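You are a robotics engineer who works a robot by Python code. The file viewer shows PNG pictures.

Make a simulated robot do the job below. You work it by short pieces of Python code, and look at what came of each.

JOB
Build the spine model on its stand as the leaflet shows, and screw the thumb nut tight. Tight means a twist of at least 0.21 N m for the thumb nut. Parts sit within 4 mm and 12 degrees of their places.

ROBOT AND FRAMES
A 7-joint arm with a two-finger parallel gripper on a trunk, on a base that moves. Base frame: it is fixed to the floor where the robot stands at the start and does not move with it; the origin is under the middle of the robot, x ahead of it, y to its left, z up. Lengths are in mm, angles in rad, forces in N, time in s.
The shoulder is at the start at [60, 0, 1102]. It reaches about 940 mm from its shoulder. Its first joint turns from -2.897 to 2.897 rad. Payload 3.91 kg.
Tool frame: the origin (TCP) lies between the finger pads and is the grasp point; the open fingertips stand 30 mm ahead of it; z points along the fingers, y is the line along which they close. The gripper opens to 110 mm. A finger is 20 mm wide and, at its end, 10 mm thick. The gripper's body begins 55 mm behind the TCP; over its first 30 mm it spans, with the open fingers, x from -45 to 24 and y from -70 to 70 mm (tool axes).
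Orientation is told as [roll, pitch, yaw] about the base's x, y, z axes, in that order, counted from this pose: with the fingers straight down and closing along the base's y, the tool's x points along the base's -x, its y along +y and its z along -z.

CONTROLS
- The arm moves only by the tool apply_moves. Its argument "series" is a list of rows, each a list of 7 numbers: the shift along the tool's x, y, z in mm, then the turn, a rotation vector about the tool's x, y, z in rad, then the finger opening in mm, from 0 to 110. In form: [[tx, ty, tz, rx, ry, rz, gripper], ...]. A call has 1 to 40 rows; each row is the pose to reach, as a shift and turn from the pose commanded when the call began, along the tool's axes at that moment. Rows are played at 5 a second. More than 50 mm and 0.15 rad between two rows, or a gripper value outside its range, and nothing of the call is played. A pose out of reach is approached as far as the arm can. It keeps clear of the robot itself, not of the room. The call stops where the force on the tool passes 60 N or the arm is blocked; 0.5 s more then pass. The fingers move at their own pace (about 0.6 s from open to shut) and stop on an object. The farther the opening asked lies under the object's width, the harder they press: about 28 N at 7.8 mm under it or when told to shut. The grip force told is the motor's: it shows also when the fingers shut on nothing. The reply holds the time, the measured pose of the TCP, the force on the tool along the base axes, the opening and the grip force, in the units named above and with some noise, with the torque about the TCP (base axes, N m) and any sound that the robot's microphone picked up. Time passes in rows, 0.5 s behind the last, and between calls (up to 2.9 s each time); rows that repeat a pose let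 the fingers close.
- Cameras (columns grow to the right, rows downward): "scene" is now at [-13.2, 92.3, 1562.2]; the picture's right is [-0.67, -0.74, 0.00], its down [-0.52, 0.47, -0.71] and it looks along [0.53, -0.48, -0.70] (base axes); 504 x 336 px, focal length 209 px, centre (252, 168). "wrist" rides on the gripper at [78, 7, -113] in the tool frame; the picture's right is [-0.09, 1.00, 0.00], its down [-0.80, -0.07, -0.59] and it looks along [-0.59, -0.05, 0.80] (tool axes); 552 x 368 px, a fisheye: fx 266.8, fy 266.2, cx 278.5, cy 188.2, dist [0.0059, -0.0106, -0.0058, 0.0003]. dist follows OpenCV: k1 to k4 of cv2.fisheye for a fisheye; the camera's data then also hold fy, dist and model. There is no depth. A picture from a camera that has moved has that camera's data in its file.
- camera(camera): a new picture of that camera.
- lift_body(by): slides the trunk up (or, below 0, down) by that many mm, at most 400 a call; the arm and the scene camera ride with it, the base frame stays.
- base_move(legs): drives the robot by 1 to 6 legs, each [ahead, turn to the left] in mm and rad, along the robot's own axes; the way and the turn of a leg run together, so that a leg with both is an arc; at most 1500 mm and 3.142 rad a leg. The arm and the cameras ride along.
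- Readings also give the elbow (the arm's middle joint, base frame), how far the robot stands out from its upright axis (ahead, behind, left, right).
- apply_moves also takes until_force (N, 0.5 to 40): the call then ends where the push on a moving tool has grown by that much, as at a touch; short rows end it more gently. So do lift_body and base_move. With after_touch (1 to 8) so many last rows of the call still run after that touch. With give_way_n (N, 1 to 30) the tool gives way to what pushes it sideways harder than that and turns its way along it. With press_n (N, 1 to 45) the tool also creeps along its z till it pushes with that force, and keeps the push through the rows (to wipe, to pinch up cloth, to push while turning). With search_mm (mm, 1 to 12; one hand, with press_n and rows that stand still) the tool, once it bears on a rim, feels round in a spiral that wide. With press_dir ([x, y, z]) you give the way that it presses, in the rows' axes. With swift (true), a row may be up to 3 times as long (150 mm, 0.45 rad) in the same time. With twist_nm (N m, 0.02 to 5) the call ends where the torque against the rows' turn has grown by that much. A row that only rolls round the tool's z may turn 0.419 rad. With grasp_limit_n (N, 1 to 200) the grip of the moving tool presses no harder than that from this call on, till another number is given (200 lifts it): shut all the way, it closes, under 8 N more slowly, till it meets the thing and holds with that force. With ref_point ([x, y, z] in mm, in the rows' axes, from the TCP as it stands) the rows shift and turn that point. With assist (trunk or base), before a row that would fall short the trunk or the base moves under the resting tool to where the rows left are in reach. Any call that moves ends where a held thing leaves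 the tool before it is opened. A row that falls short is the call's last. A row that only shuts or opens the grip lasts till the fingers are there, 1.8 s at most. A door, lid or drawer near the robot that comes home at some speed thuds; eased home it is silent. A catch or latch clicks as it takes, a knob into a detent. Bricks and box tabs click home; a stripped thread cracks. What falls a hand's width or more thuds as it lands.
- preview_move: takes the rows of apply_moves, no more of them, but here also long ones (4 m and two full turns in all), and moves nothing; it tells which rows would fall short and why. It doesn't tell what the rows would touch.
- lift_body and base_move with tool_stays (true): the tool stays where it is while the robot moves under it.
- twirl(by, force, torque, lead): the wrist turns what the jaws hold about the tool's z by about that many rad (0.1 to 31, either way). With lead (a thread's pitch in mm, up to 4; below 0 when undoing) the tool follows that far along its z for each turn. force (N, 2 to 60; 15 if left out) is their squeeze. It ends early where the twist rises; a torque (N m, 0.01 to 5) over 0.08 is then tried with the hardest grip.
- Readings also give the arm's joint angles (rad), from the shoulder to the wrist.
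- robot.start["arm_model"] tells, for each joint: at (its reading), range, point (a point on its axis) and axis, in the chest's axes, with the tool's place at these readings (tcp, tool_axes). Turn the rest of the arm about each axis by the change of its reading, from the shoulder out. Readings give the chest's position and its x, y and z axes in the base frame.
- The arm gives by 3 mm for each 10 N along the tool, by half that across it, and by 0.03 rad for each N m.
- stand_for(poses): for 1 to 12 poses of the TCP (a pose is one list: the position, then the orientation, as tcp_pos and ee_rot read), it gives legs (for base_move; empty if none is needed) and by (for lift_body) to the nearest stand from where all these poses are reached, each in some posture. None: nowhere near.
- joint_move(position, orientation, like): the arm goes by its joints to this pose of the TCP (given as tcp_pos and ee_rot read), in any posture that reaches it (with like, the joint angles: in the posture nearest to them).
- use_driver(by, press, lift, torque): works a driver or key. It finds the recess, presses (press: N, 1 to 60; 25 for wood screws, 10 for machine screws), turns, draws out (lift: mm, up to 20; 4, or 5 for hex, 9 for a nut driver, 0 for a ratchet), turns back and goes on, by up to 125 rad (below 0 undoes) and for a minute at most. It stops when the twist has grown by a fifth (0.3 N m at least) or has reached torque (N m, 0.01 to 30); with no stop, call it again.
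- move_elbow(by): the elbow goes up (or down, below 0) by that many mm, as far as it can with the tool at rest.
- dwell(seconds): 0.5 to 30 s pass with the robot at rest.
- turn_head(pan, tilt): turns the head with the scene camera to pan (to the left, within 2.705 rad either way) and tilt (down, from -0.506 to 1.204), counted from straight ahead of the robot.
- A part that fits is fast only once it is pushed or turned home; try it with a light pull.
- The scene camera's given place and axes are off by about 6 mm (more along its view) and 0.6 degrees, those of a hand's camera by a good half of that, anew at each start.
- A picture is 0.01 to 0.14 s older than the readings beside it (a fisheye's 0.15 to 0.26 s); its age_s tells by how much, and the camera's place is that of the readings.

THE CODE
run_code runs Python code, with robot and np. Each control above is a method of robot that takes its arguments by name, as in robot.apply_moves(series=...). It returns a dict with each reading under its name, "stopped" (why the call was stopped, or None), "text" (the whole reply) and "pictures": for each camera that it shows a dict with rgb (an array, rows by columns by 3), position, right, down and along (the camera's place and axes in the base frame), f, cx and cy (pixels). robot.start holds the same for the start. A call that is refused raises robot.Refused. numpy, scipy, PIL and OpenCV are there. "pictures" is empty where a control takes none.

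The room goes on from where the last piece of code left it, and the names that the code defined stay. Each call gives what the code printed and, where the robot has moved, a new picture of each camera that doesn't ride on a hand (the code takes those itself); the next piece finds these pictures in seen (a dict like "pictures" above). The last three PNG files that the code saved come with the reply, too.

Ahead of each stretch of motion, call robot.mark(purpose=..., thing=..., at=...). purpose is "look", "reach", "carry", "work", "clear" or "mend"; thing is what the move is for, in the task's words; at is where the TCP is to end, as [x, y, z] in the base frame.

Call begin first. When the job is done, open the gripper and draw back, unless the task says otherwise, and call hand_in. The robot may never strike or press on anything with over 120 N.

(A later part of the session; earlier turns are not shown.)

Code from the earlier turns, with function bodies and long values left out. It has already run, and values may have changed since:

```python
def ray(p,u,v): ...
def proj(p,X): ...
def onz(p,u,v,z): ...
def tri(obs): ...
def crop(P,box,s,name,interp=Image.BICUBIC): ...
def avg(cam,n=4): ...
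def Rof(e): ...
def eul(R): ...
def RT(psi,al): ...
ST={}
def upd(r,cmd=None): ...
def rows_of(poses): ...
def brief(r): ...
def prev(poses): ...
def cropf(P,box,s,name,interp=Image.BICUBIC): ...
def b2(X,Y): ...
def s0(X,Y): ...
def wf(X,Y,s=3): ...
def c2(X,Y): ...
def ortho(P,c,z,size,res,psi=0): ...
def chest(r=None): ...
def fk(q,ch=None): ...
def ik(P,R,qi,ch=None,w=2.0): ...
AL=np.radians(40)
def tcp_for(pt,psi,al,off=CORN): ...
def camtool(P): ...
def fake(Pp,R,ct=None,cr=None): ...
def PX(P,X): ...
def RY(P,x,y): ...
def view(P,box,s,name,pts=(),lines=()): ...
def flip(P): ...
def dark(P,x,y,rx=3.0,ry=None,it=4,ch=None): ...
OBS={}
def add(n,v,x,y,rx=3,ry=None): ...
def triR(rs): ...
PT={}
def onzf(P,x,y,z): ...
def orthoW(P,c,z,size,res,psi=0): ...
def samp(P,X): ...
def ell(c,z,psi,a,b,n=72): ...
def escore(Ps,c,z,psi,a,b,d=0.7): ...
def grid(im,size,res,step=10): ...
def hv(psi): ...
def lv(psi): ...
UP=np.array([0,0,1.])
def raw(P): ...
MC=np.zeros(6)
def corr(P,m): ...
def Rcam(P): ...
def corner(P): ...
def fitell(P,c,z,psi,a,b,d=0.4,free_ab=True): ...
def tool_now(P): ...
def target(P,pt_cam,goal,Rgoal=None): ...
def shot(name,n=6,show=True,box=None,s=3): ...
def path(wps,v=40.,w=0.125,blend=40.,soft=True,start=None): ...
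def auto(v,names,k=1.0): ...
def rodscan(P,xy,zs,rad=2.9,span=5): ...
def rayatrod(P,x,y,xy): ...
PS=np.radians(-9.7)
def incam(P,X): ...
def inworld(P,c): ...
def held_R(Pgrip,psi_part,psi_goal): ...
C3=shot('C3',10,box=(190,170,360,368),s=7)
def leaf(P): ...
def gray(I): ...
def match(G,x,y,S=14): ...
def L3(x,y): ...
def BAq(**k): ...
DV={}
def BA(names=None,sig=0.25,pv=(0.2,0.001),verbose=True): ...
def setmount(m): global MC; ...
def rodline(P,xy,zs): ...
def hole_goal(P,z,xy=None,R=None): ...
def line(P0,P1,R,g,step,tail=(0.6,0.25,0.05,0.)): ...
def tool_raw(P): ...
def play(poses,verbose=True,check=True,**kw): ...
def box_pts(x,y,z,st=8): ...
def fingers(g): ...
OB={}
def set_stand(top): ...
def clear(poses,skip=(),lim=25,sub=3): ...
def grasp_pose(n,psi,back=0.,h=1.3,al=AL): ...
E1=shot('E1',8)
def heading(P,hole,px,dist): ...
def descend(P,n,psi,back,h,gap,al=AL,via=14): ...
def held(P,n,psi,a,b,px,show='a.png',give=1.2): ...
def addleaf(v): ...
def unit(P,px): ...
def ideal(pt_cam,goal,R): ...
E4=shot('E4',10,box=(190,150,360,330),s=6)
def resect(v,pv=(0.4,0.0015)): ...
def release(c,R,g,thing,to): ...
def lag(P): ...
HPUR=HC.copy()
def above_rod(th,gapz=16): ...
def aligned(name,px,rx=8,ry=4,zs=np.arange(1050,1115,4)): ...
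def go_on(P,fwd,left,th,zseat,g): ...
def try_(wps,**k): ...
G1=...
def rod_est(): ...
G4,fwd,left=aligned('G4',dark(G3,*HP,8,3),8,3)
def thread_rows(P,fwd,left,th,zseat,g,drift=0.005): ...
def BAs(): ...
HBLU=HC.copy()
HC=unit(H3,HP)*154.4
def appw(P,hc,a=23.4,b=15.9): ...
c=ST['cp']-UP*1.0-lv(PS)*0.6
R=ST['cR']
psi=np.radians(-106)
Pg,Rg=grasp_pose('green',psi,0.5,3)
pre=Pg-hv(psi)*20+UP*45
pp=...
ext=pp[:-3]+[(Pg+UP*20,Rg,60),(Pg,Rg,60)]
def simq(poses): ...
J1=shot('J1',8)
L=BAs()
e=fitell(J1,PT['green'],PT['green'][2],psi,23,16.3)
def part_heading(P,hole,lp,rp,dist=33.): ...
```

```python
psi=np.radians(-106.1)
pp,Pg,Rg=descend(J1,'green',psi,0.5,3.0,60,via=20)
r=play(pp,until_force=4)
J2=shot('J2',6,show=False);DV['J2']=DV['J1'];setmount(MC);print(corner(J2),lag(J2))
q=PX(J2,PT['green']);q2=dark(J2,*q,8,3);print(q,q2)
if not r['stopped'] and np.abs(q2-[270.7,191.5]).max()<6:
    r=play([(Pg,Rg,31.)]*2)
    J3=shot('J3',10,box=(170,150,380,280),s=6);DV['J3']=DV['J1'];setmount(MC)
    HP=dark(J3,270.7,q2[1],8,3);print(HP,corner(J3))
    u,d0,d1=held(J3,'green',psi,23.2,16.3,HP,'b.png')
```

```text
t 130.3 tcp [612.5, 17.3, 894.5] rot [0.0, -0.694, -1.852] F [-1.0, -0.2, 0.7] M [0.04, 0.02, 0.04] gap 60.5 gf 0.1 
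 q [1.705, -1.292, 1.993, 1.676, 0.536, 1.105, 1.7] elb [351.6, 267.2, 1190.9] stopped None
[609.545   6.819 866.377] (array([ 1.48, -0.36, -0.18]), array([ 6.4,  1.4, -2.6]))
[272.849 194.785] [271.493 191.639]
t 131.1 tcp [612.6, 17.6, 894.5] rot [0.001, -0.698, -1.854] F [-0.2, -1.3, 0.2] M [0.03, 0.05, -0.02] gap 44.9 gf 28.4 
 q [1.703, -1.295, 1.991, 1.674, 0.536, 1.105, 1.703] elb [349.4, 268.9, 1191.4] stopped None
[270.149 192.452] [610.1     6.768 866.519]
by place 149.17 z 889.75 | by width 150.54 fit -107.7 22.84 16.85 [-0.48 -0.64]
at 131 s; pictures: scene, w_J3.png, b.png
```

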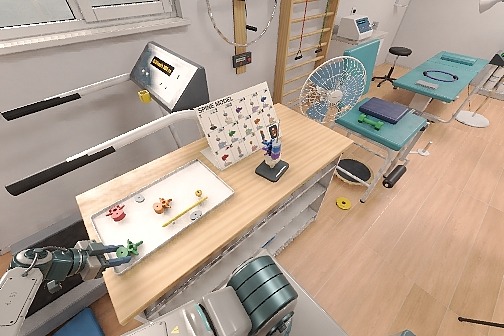

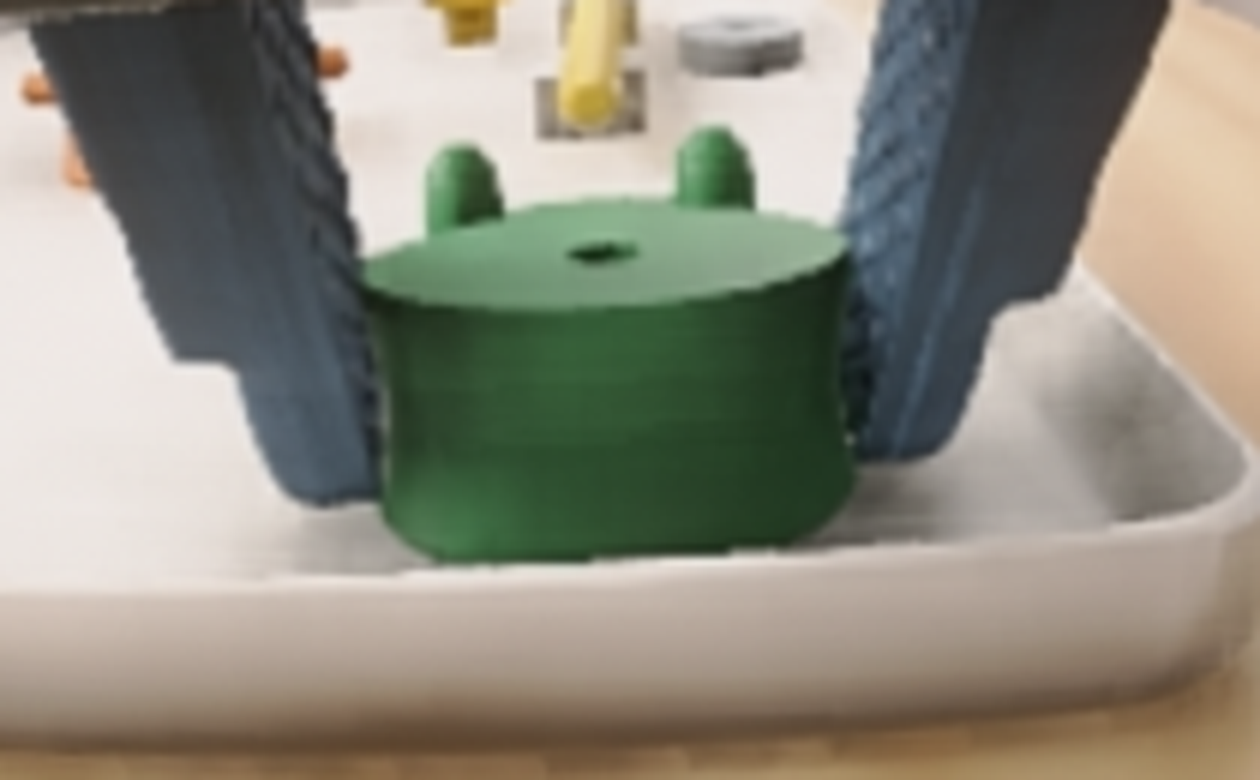

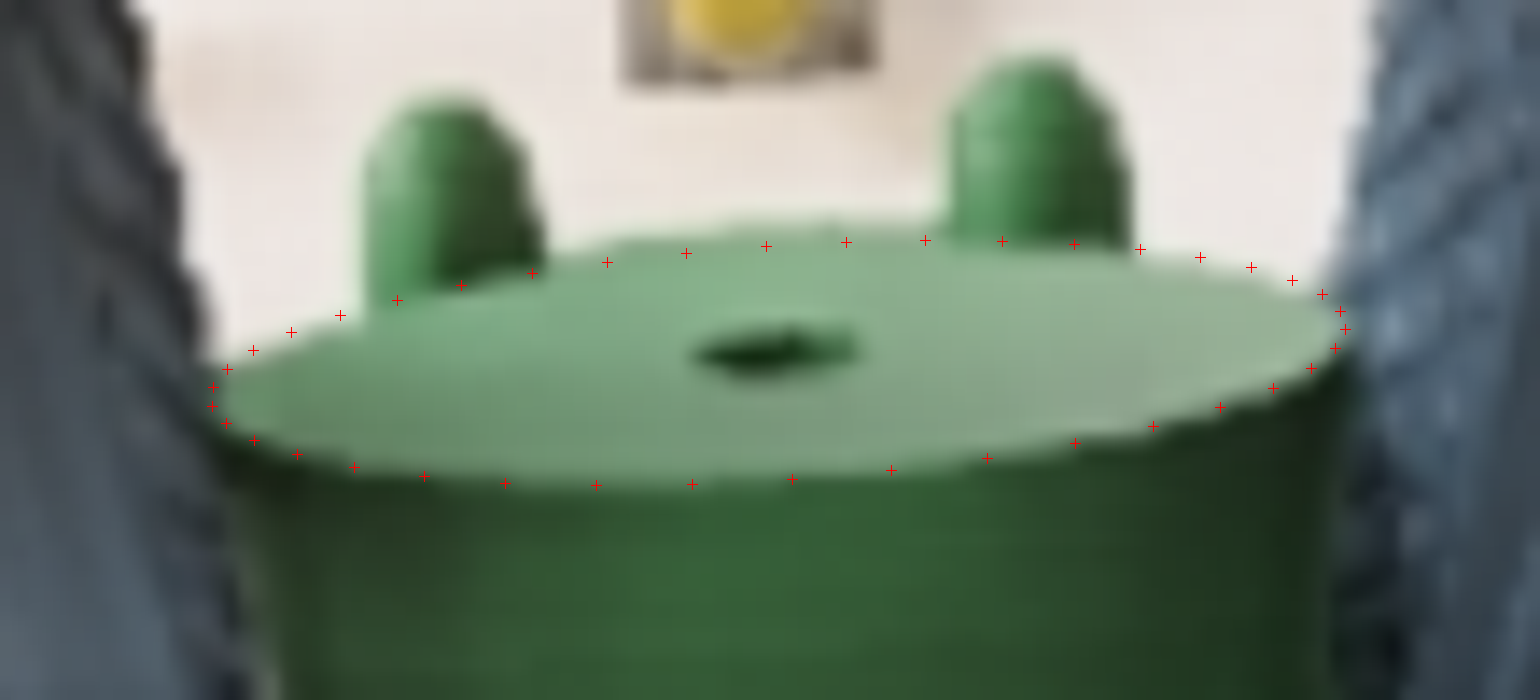

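```python
HD3=HC.copy()
ROD=rod_est();ZT=rayatrod(C3,190+588/7,170+571/7,ROD)[2];print(ROD,ZT)
HP=np.array([270.64,192.35]);HC=unit(J3,HP)*149.2;TH=25.7
RH=RT(PS,AL)
Pa=above_rod(TH)+[0.8,1.0,-1]
OB.pop('green');OB.pop('green_arch')
c=ST['cp'];R=ST['cR']
pp=try_([(c+UP*70,R,31),(np.array([520,-210,1130]),RT(-1.1,AL),31),(np.array([380,-440,1200]),RT(-0.4,AL),31),(Pa+UP*14+lv(PS)*50,RH,31),(Pa,RH,31)],v=44,w=0.135,blend=35)
prev(pp[:-4]+thread_rows(J3,0,0,0,0,31)[:0]+[(Pa,RH,31),(Pa-UP*130,RH,31),(Pa-UP*110-hv(PS)*52,RH,31)])
```

```text
[[317.42, -590.54], [316.66, -590.66], [317.04, -590.21], [316.65, -591.0]]
[ 316.942 -590.604] 1135.6891787241682
23
close: {('fing', 'floor'): (11.1, 0), ('fing', 'rod'): (24.7, 19)}
every row is in reach
every row is in reach
at 131 s; pictures: scene
```

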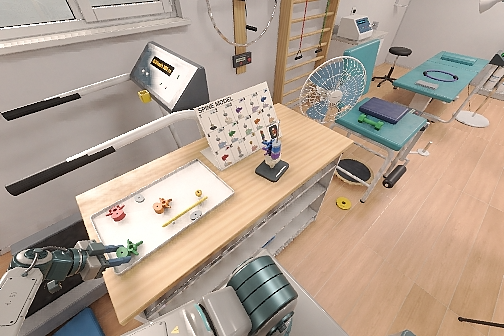

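```python
robot.mark(purpose='carry',thing='green vertebra',at=(Pa-UP*126).round().tolist())
r=play(pp)
J4,fwd,left=aligned('J4',HP,8,3)
print(appw(J4,HC,23,16.5),appw(G4,HBLU,24,17),appw(E4,HPUR,25,17.8))
```

```text
t 135.8 tcp [305.6, -588.1, 1184.6] rot [0.003, -0.699, -0.18] F [-0.6, 0.4, -0.2] M [0.0, -0.04, 0.01] gap 44.9 gf 27.6 
 q [1.009, 0.422, -0.148, 1.525, 0.822, 1.166, -1.672] elb [167.3, -224.6, 1434.3] stopped None
J4 70
J4 dv [-0.47  0.16 -0.99] [-0.01 -0.03 -0.14]
hole [ 317.227 -589.652 1178.261] rod is ahead by -0.12, left by -0.62 (stored place: -0.99) hole px moved [ 0.232 -0.047] lag (array([ 1.36,  1.03, -0.56]), array([ 3.4, -1.1, -7. ]))
(np.float64(-10.5), np.float64(22.95), np.float64(16.78), array([ 0.51, -0.06])) (np.float64(-9.9), np.float64(24.32), np.float64(17.27), array([ 0.  , -0.16])) (np.float64(-8.8), np.float64(25.25), np.float64(18.07), array([ 0.29, -0.15]))
at 136 s; pictures: scene, w_J4.png
```

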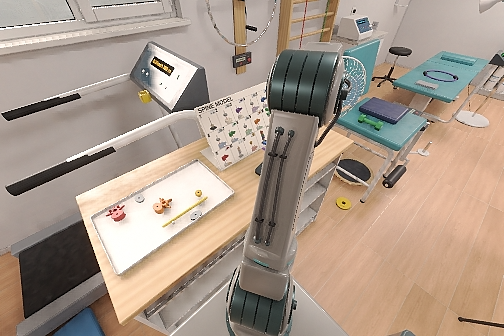

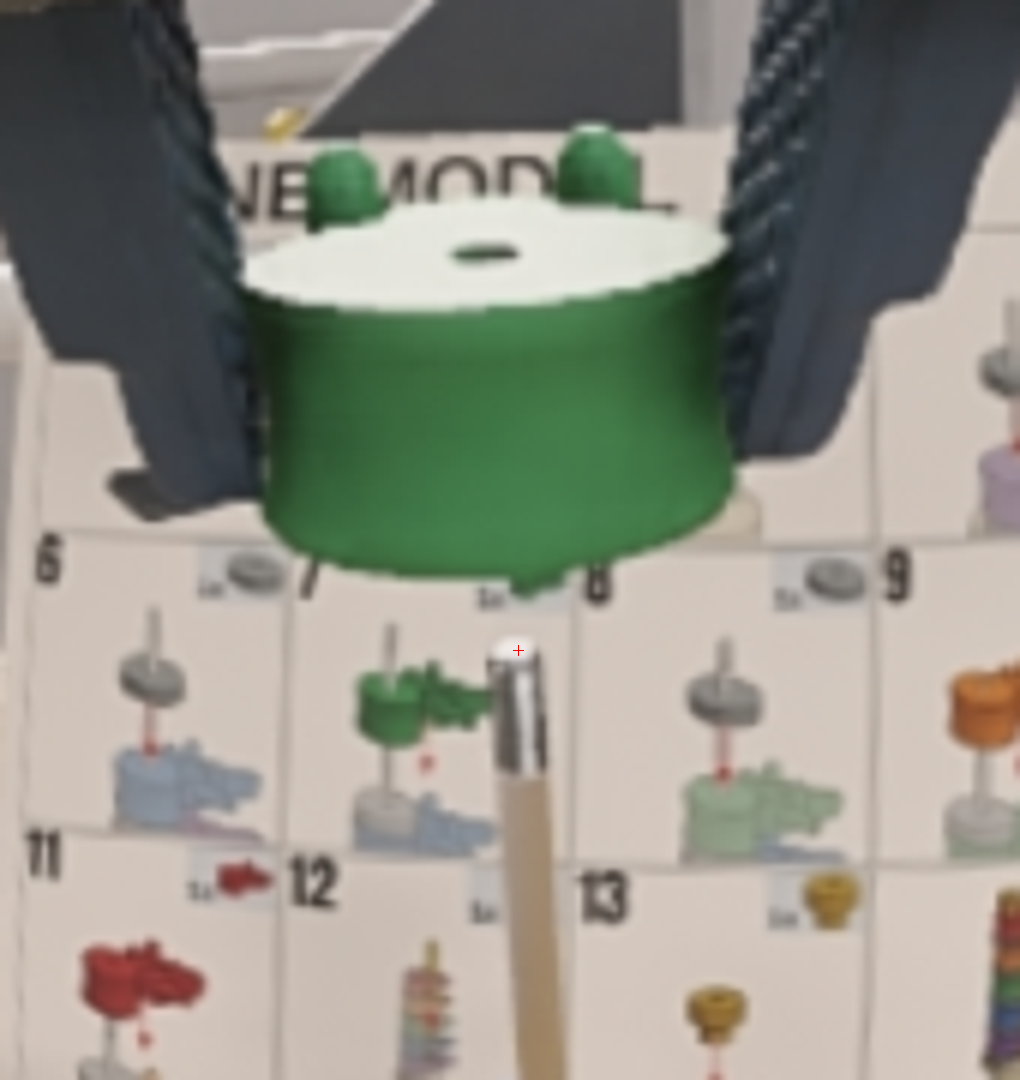

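```python
rows=thread_rows(J4,-0.6,-0.6,TH,1025.0+0.3,31,drift=0.002)
r=play(rows,until_force=8)
J5=shot('J5',8,box=(130,130,420,368),s=5);print(inworld(J5,HC),lag(J5))
```

```text
t 142.8 tcp [304.7, -587.5, 1058.2] rot [0.002, -0.699, -0.178] F [-1.3, 2.7, 1.7] M [0.0, 0.0, 0.01] gap 44.9 gf 27.8 
 q [1.051, 0.56, -0.093, 1.689, 0.946, 0.958, -1.927] elb [166.6, -269.1, 1402.0] stopped None
[ 315.829 -590.749 1052.202] (array([-0.42, -0.14,  1.01]), array([ 1.4, -1.4, -5.2]))
at 143 s; pictures: scene, w_J5.png
```

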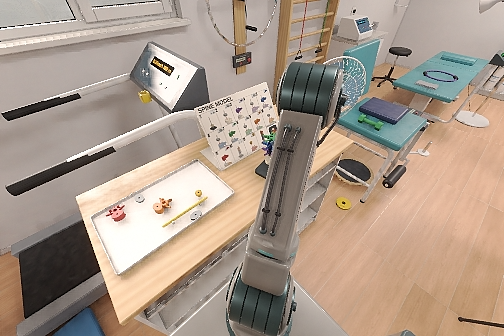

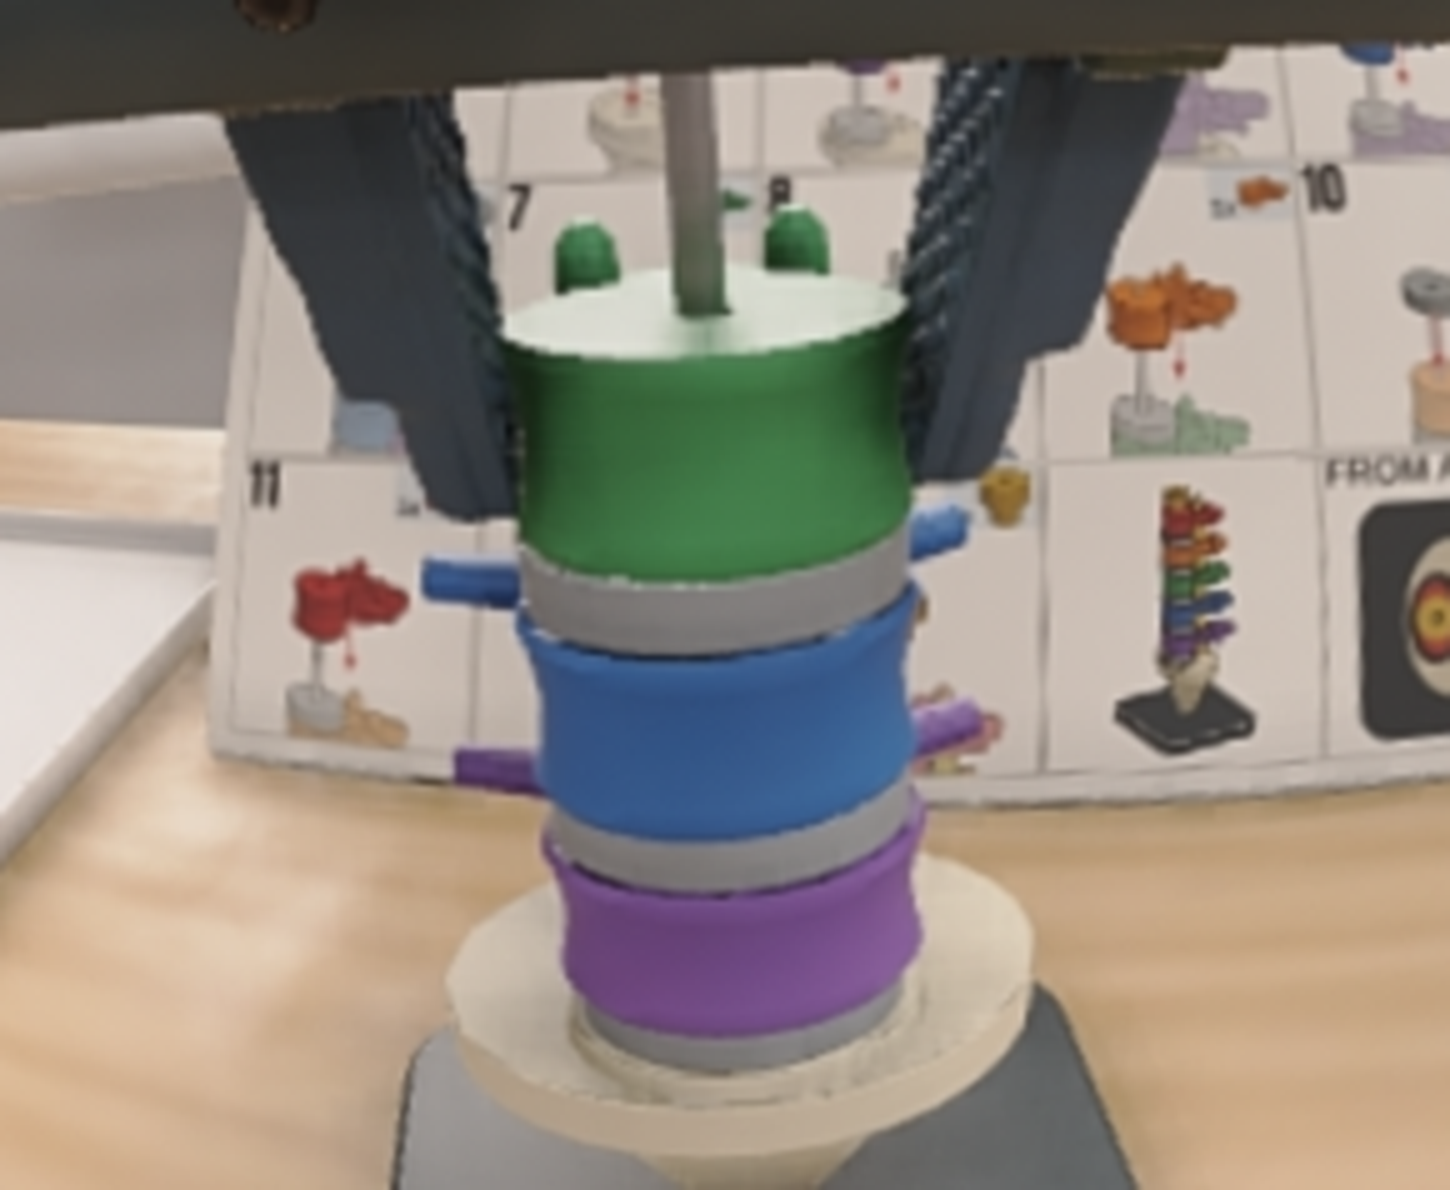

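```python
set_stand(1052)
c=ST['cp'].copy();R=ST['cR']
AL2=np.radians(28)
psi=np.radians(-23.4);Pg,Rg=grasp_pose('D2',psi,0,2,AL2)
pre=Pg-hv(psi)*4+UP*34
pp=try_([(c-hv(PS)*52+UP*22,R,58),(np.array([330,-470,1100]),RT(-0.22,np.radians(35)),57),(np.array([475,-300,1010]),Rg,57),(pre,Rg,57)],v=42,w=0.135,blend=40,start=(c,R,58))
ext=pp[:-3]+[(Pg+UP*20,Rg,57),(Pg,Rg,57),(Pg+UP*60,Rg,57)];t=prev(ext)['text'];clear(ext,skip=('D2','rod','stack','arches'))
```

```text
18
close: {('body', 'rod'): (16.4, 0), ('fing', 'rod'): (15.2, 3), ('fing', 'stack'): (0.0, 0), ('fing', 'arches'): (15.0, 0)}
every row is in reach
every row is in reach
close: {('fing', 'cord5'): (6.4, 16), ('fing', 'cord6'): (6.5, 16), ('fing', 'cord4'): (15.2, 16), ('fing', 'cord7'): (13.1, 16), ('fing', 'cord9'): (15.3, 16), ('fing', 'cord10'): (10.4, 16), ('fing', 'cord11'): (11.7, 16), ('fing', 'cord12'): (19.4, 16), ('fing', 'floor'): (2.5, 16)}
at 143 s; pictures: scene
```

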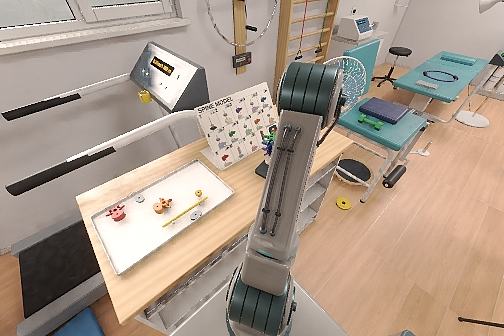

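```python
release(c,R,58,'green vertebra',c-hv(PS)*52+UP*22)
robot.mark(purpose='reach',thing='fourth disc',at=Pg.round().tolist())
r=play(pp)
K1=shot('K1',8)
print([(n,PX(K1,PT[n]).round(1)) for n in('orange','red','D4','D2','nut')])
```

```text
t 147.3 tcp [487.2, -223.4, 930.4] rot [-0.001, -0.487, -0.41] F [-0.2, 0.8, 0.5] M [0.02, 0.04, -0.01] gap 57.8 gf 0.1 
 q [0.93, 0.567, 0.894, 2.51, 0.93, -0.424, -1.176] elb [224.5, -247.8, 1409.8] stopped None
[('orange', array([168.2, 175.7])), ('red', array([ 96.7, 163.4])), ('D4', array([164.2, 158.4])), ('D2', array([274. , 263.8])), ('nut', array([333. , 183.9]))]
at 147 s; pictures: scene, w_K1.png
```

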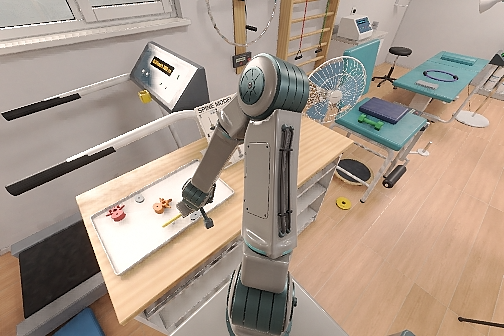

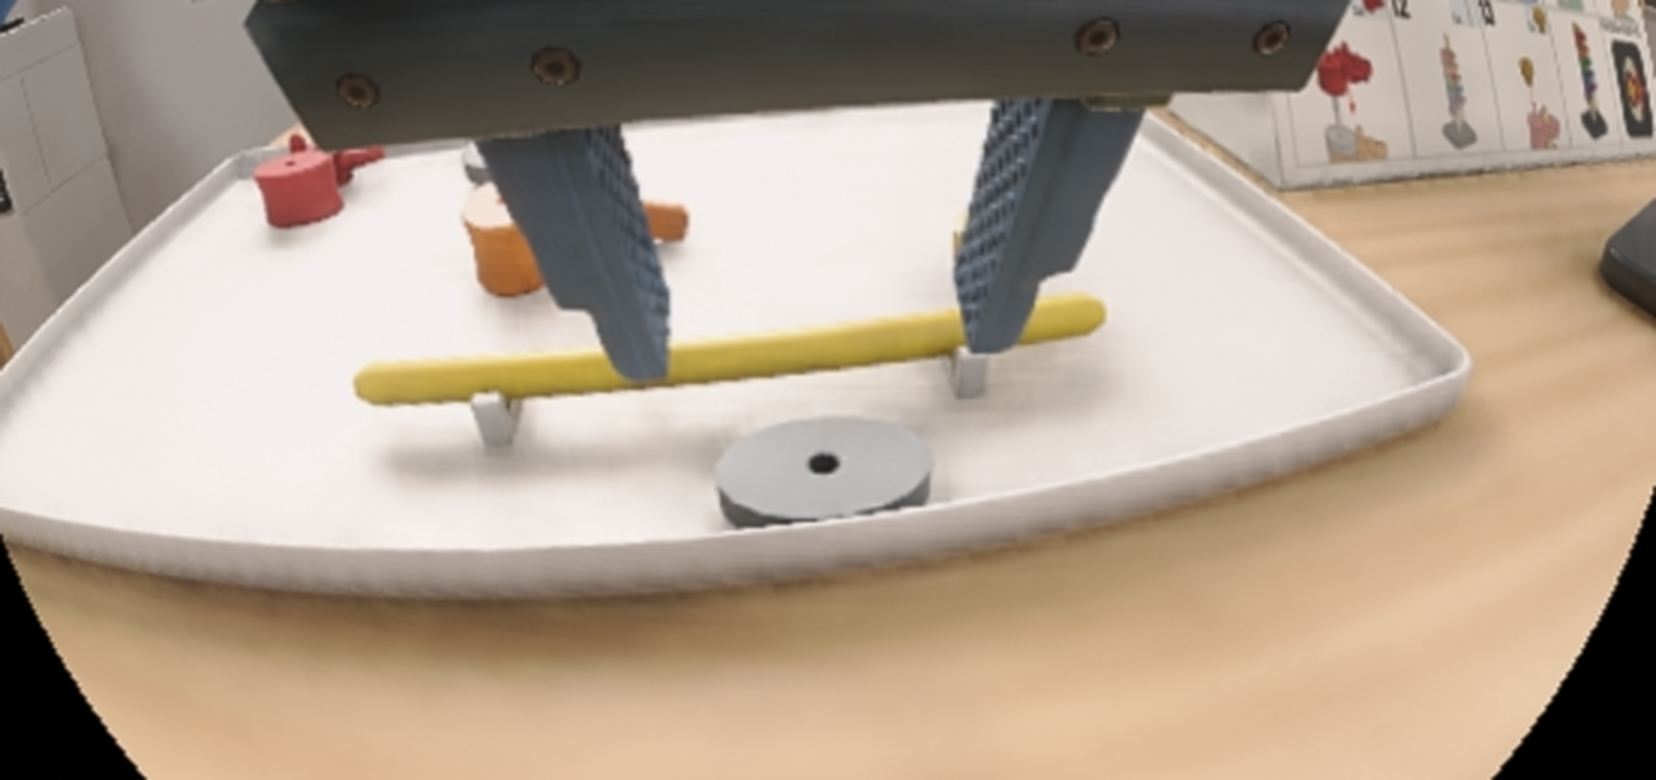

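```python
add('D2','K1',823/3,108+462/3,8,5.5);add('red','K1',291/3,108+164/3,3.5,1.5);add('lfL','K1',1283/3,108+187/3,0)
L=BAs();print([l for l in L if l.startswith(('K1','D2'))])
e=fitell(K1,PT['D2'],PT['D2'][2],psi,23.5,16);print(np.degrees(e[0]).round(1),e[1:],lag(K1))
psi=e[0]
pp,Pg,Rg=descend(K1,'D2',psi,-1.5,1.6,57,al=AL2)
r=play(pp,until_force=4)
K2=shot('K2',6,box=(130,150,420,290),s=5);DV['K2']=DV['K1'];setmount(MC);print(corner(K2),PT['D2'],lag(K2))
q=PX(K2,PT['D2']);q2=dark(K2,*q,8,5);print(q,q2)
```

```text
mount [-0.307  0.251  1.424] [-0.146  0.013 -0.014] sd [0.419 1.804 0.692] [0.059 0.072 0.056]
['K1 [ 0.18 -0.49  0.14] [ 0.07  0.02 -0.02] max res 0.05', 'D2 [ 492.235 -225.416  871.259] 9']
-22.9 (np.float64(23.641651347846835), np.float64(15.933818192039164), array([ 492.079, -225.203])) (array([ 1.84, -1.01,  0.25]), array([0.7, 1.6, 1. ]))
t 149.5 tcp [488.5, -222.4, 895.2] rot [-0.001, -0.487, -0.408] F [-0.3, -0.2, 0.6] M [0.03, 0.0, 0.01] gap 57.8 gf 0.0 
 q [0.915, 0.723, 0.878, 2.503, 0.824, -0.555, -1.138] elb [241.3, -291.9, 1370.8] stopped None
[ 492.823 -225.461  863.122] [ 492.235 -225.416  871.259] (array([ 1.11, -0.47, -0.71]), array([ 1.3,  3.6, -6.2]))
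[273.122 219.443] [273.998 221.26 ]
at 150 s; pictures: scene, w_K2.png
```

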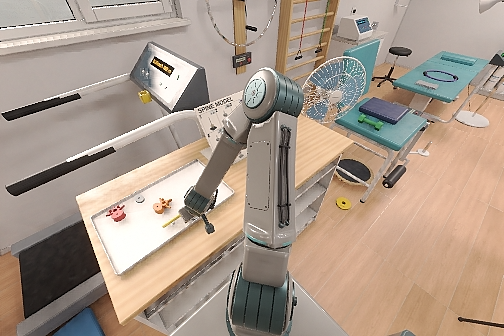

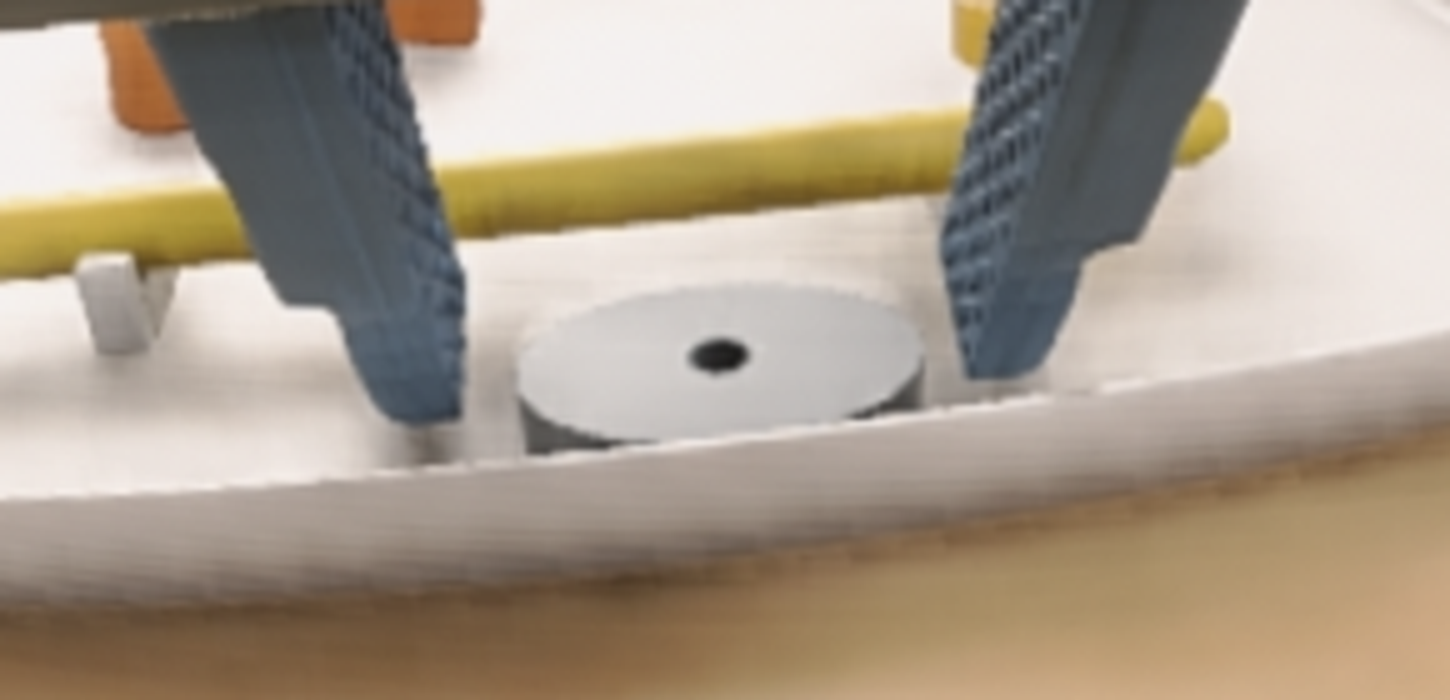

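```python
c=ST['cp']-hv(psi)*1.8-UP*0.3;R=ST['cR']
r=play([(c,R,54),(c,R,30),(c,R,30)])
K3=shot('K3',10,show=False);DV['K3']=DV['K1'];setmount(MC)
HP=dark(K3,273,220,8,5);print(HP,corner(K3))
u,d0,d1=held(K3,'D2',psi,23.4,15.9,HP)
```

```text
t 150.4 tcp [488.1, -222.6, 895.8] rot [0.001, -0.486, -0.398] F [0.1, 0.0, 0.7] M [0.01, 0.04, 0.02] gap 45.4 gf 27.9 
 q [0.92, 0.723, 0.878, 2.506, 0.815, -0.552, -1.14] elb [236.5, -286.5, 1370.5] stopped None
[272.812 219.724] [ 492.346 -224.965  863.713]
by place 152.86 z 871.22 | by width 151.5 fit -22.1 23.51 16.37 [-0.19  0.07]
at 150 s; pictures: scene, a.png
```

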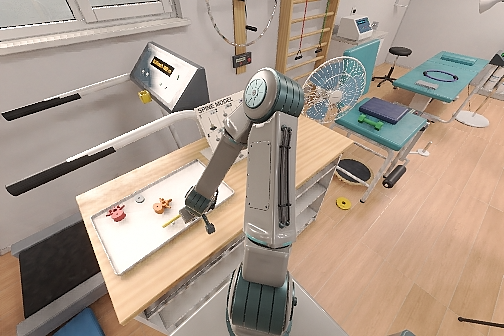

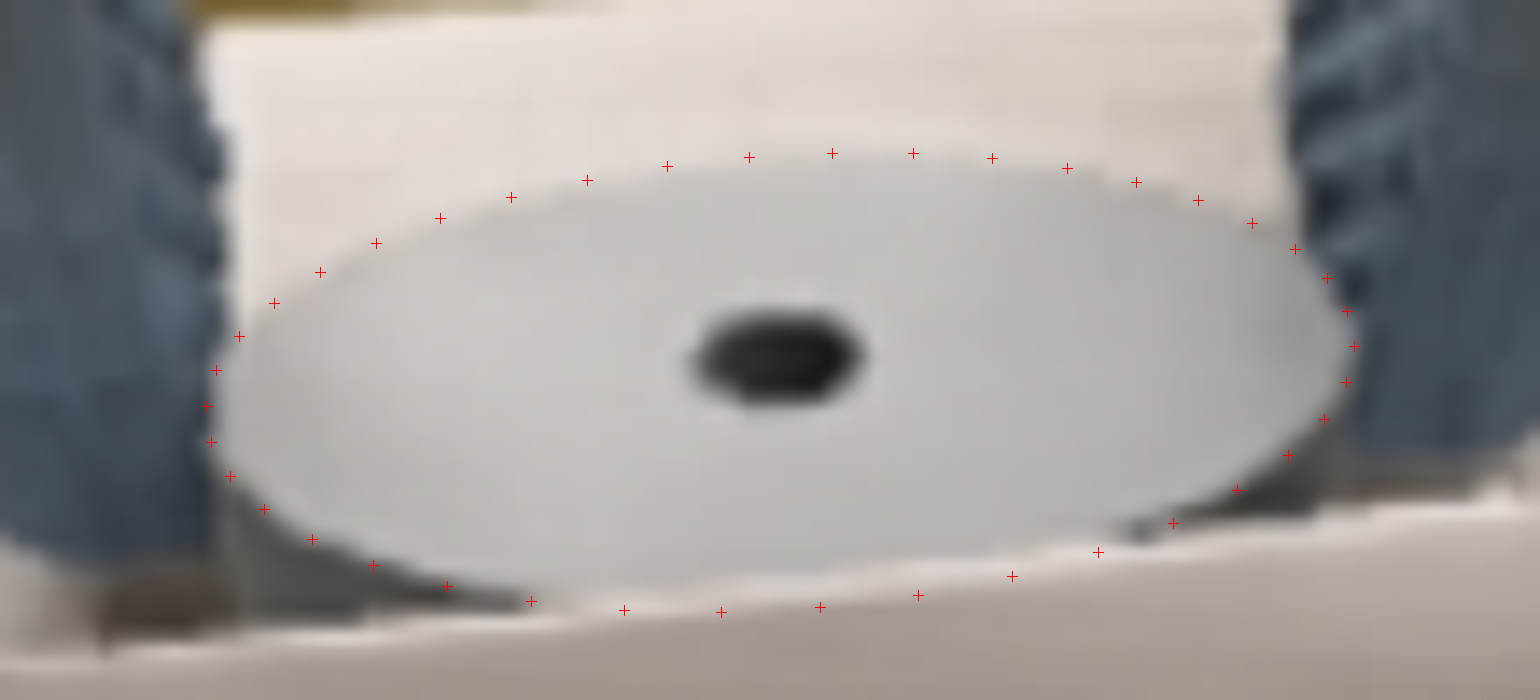

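```python
HGRE=HC.copy()
ROD=rod_est();ZT=rayatrod(C3,190+588/7,170+571/7,ROD)[2];print(ROD,ZT)
HC=unit(K3,HP)*152.8;TH=8.8
RH=RT(PS,AL2)
Pa=above_rod(TH,17)+[0.8,0.6,-1]
OB.pop('D2')
c=ST['cp'];R=ST['cR']
pp=path([(c+UP*70+hv(psi)*7,R,30),(np.array([420,-400,1130]),RT(-0.27,AL2),30),(Pa+UP*14+lv(PS)*55,RH,30),(Pa,RH,30)],v=42,w=0.135,blend=35)
clear(pp);print(len(pp))
robot.mark(purpose='carry',thing='fourth disc',at=(Pa-UP*101).round().tolist())
r=play(pp)
K4,fwd,left=aligned('K4',HP,8,5,zs=np.arange(1075,1115,3))
print(appw(K4,HC))
```

```text
[[317.58, -590.47], [316.82, -590.59], [317.18, -590.14], [316.82, -590.93]]
[ 317.101 -590.532] 1135.6596951854942
close: {('fing', 'cord4'): (21.7, 0), ('fing', 'cord5'): (11.9, 0), ('fing', 'cord6'): (9.8, 0), ('fing', 'cord7'): (12.6, 0), ('fing', 'cord8'): (22.5, 0), ('fing', 'cord9'): (14.3, 0), ('fing', 'cord10'): (13.2, 0), ('fing', 'cord11'): (16.3, 0), ('fing', 'floor'): (9.0, 0), ('fing', 'rod'): (24.0, 14)}
18
t 154.6 tcp [314.6, -589.9, 1185.8] rot [-0.002, -0.485, -0.177] F [-0.4, 1.0, -0.4] M [-0.01, -0.02, -0.02] gap 45.6 gf 28.1 
 q [0.82, 0.452, -0.314, 1.424, 0.648, 1.218, -1.511] elb [199.9, -227.6, 1427.5] stopped None
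K4 60
K4 dv [0.21 0.41 0.37] [-0.1   0.06 -0.08]
hole [ 318.47  -590.756 1160.984] rod is ahead by -1.39, left by -0.06 (stored place: -0.01) hole px moved [0.188 0.253] lag (array([ 0.6 , -0.26, -1.63]), array([-1. ,  1.7, -6.7]))
(np.float64(-8.5), np.float64(23.49), np.float64(16.04), array([-0.46, -0.01]))
at 155 s; pictures: scene, w_K4.png
```

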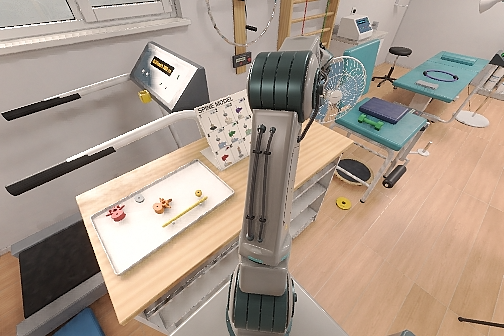

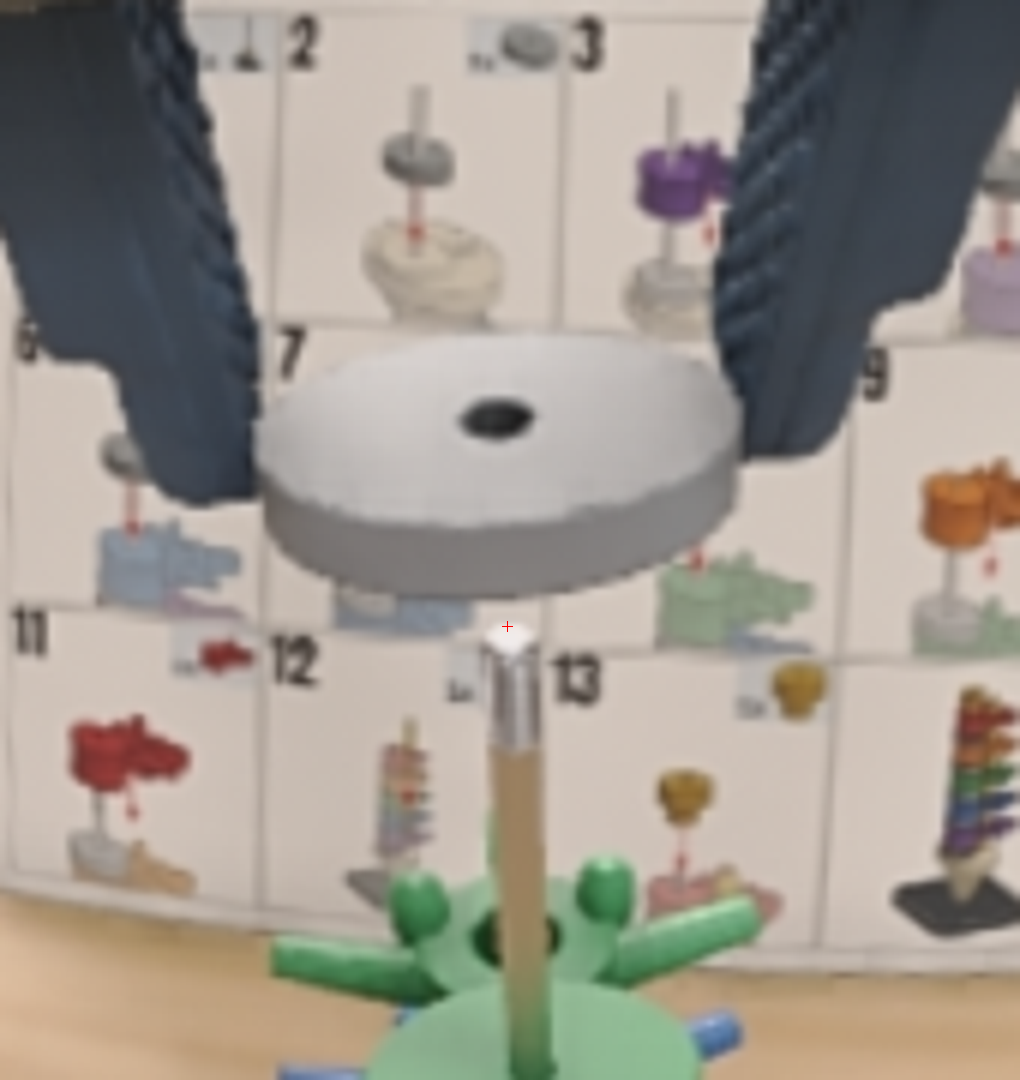

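```python
rows=thread_rows(K4,-2.0,0.0,TH,1051.0+0.3,30,drift=0.002)
clear(rows,lim=15)
r=play(rows,until_force=8)
K5=shot('K5',8,box=(130,130,420,368),s=5);print(inworld(K5,HC),lag(K5))
```

```text
close: {('fing', 'stack'): (2.3, 22), ('fing', 'arches'): (11.4, 21), ('body', 'rod'): (13.1, 22)}
t 160.4 tcp [312.1, -589.1, 1085.2] rot [-0.001, -0.487, -0.168] F [2.3, 0.8, -0.6] M [-0.02, -0.1, -0.02] gap 45.6 gf 28.1 
 q [0.855, 0.534, -0.265, 1.587, 0.724, 1.021, -1.676] elb [204.6, -251.7, 1410.5] stopped None
[ 316.041 -591.349 1061.321] (array([ 0.83, -1.26,  0.03]), array([-0.6,  1.8,  4. ]))
at 160 s; pictures: scene, w_K5.png
```

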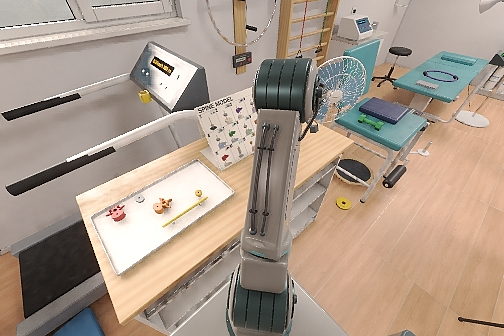

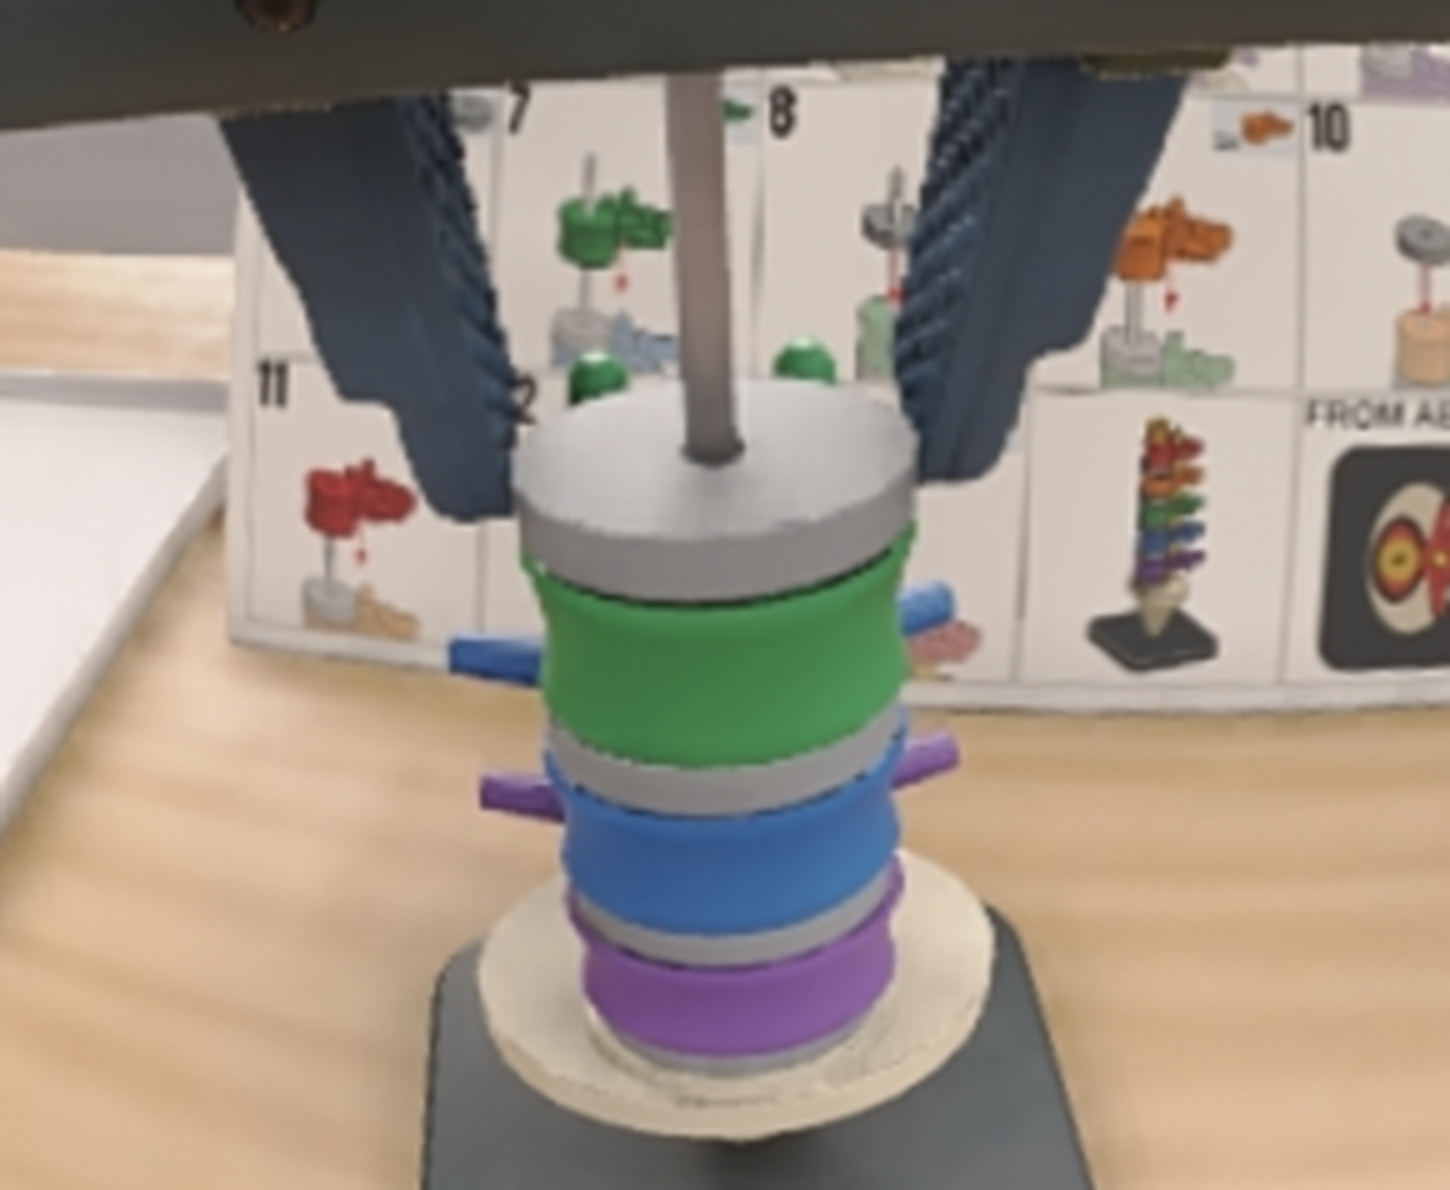

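```python
set_stand(1061)
c=ST['cp']-UP*1.0+hv(PS)*0.4;R=ST['cR']
psi=np.radians(-103.5);Pg,Rg=grasp_pose('orange',psi,1.5,3,AL2)
pre=Pg-hv(psi)*14+UP*45
pp=try_([(c-hv(PS)*52+UP*20,R,58),(np.array([345,-465,1120]),RT(-0.4,AL2),58),(np.array([545,-265,1080]),RT(-1.3,AL2),58),(Pg-hv(psi)*10+UP*85,Rg,58),(pre,Rg,58)],v=42,w=0.135,blend=40,start=(c,R,58))
ext=pp[:-3]+[(Pg+UP*20,Rg,58),(Pg,Rg,58)];t=prev(ext)['text'];clear(ext,skip=('orange','orange_arch','rod','stack','arches'))
if 'every row' in t:
    play([(c,R,30)],verbose=False)
    release(c,R,58,'fourth disc',c-hv(PS)*52+UP*20)
    robot.mark(purpose='reach',thing='orange vertebra',at=Pg.round().tolist())
    r=play(pp)
    M1=shot('M1',8)
    print([(n,PX(M1,PT[n]).round(1)) for n in('orange','red','D4','nut')])
```

```text
21
close: {('body', 'rod'): (18.0, 0), ('fing', 'rod'): (14.1, 2), ('fing', 'stack'): (0.0, 0), ('fing', 'arches'): (13.9, 0), ('fing', 'orange'): (23.8, 20)}
every row is in reach
every row is in reach
close: {('fing', 'floor'): (3.5, 19)}
t 165.8 tcp [645.3, -163.6, 940.9] rot [-0.005, -0.486, -1.803] F [0.0, 0.2, 0.2] M [0.02, 0.01, -0.02] gap 57.9 gf 0.0 
 q [-0.576, 0.738, -0.351, 1.737, -0.342, 0.81, 1.976] elb [416.2, 1.9, 1359.2] stopped None
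[('orange', array([273.9, 242.4])), ('red', array([ 99.9, 403.5])), ('D4', array([122.3, 284.7])), ('nut', array([318.5, 159.9]))]
at 166 s; pictures: scene, w_M1.png
```

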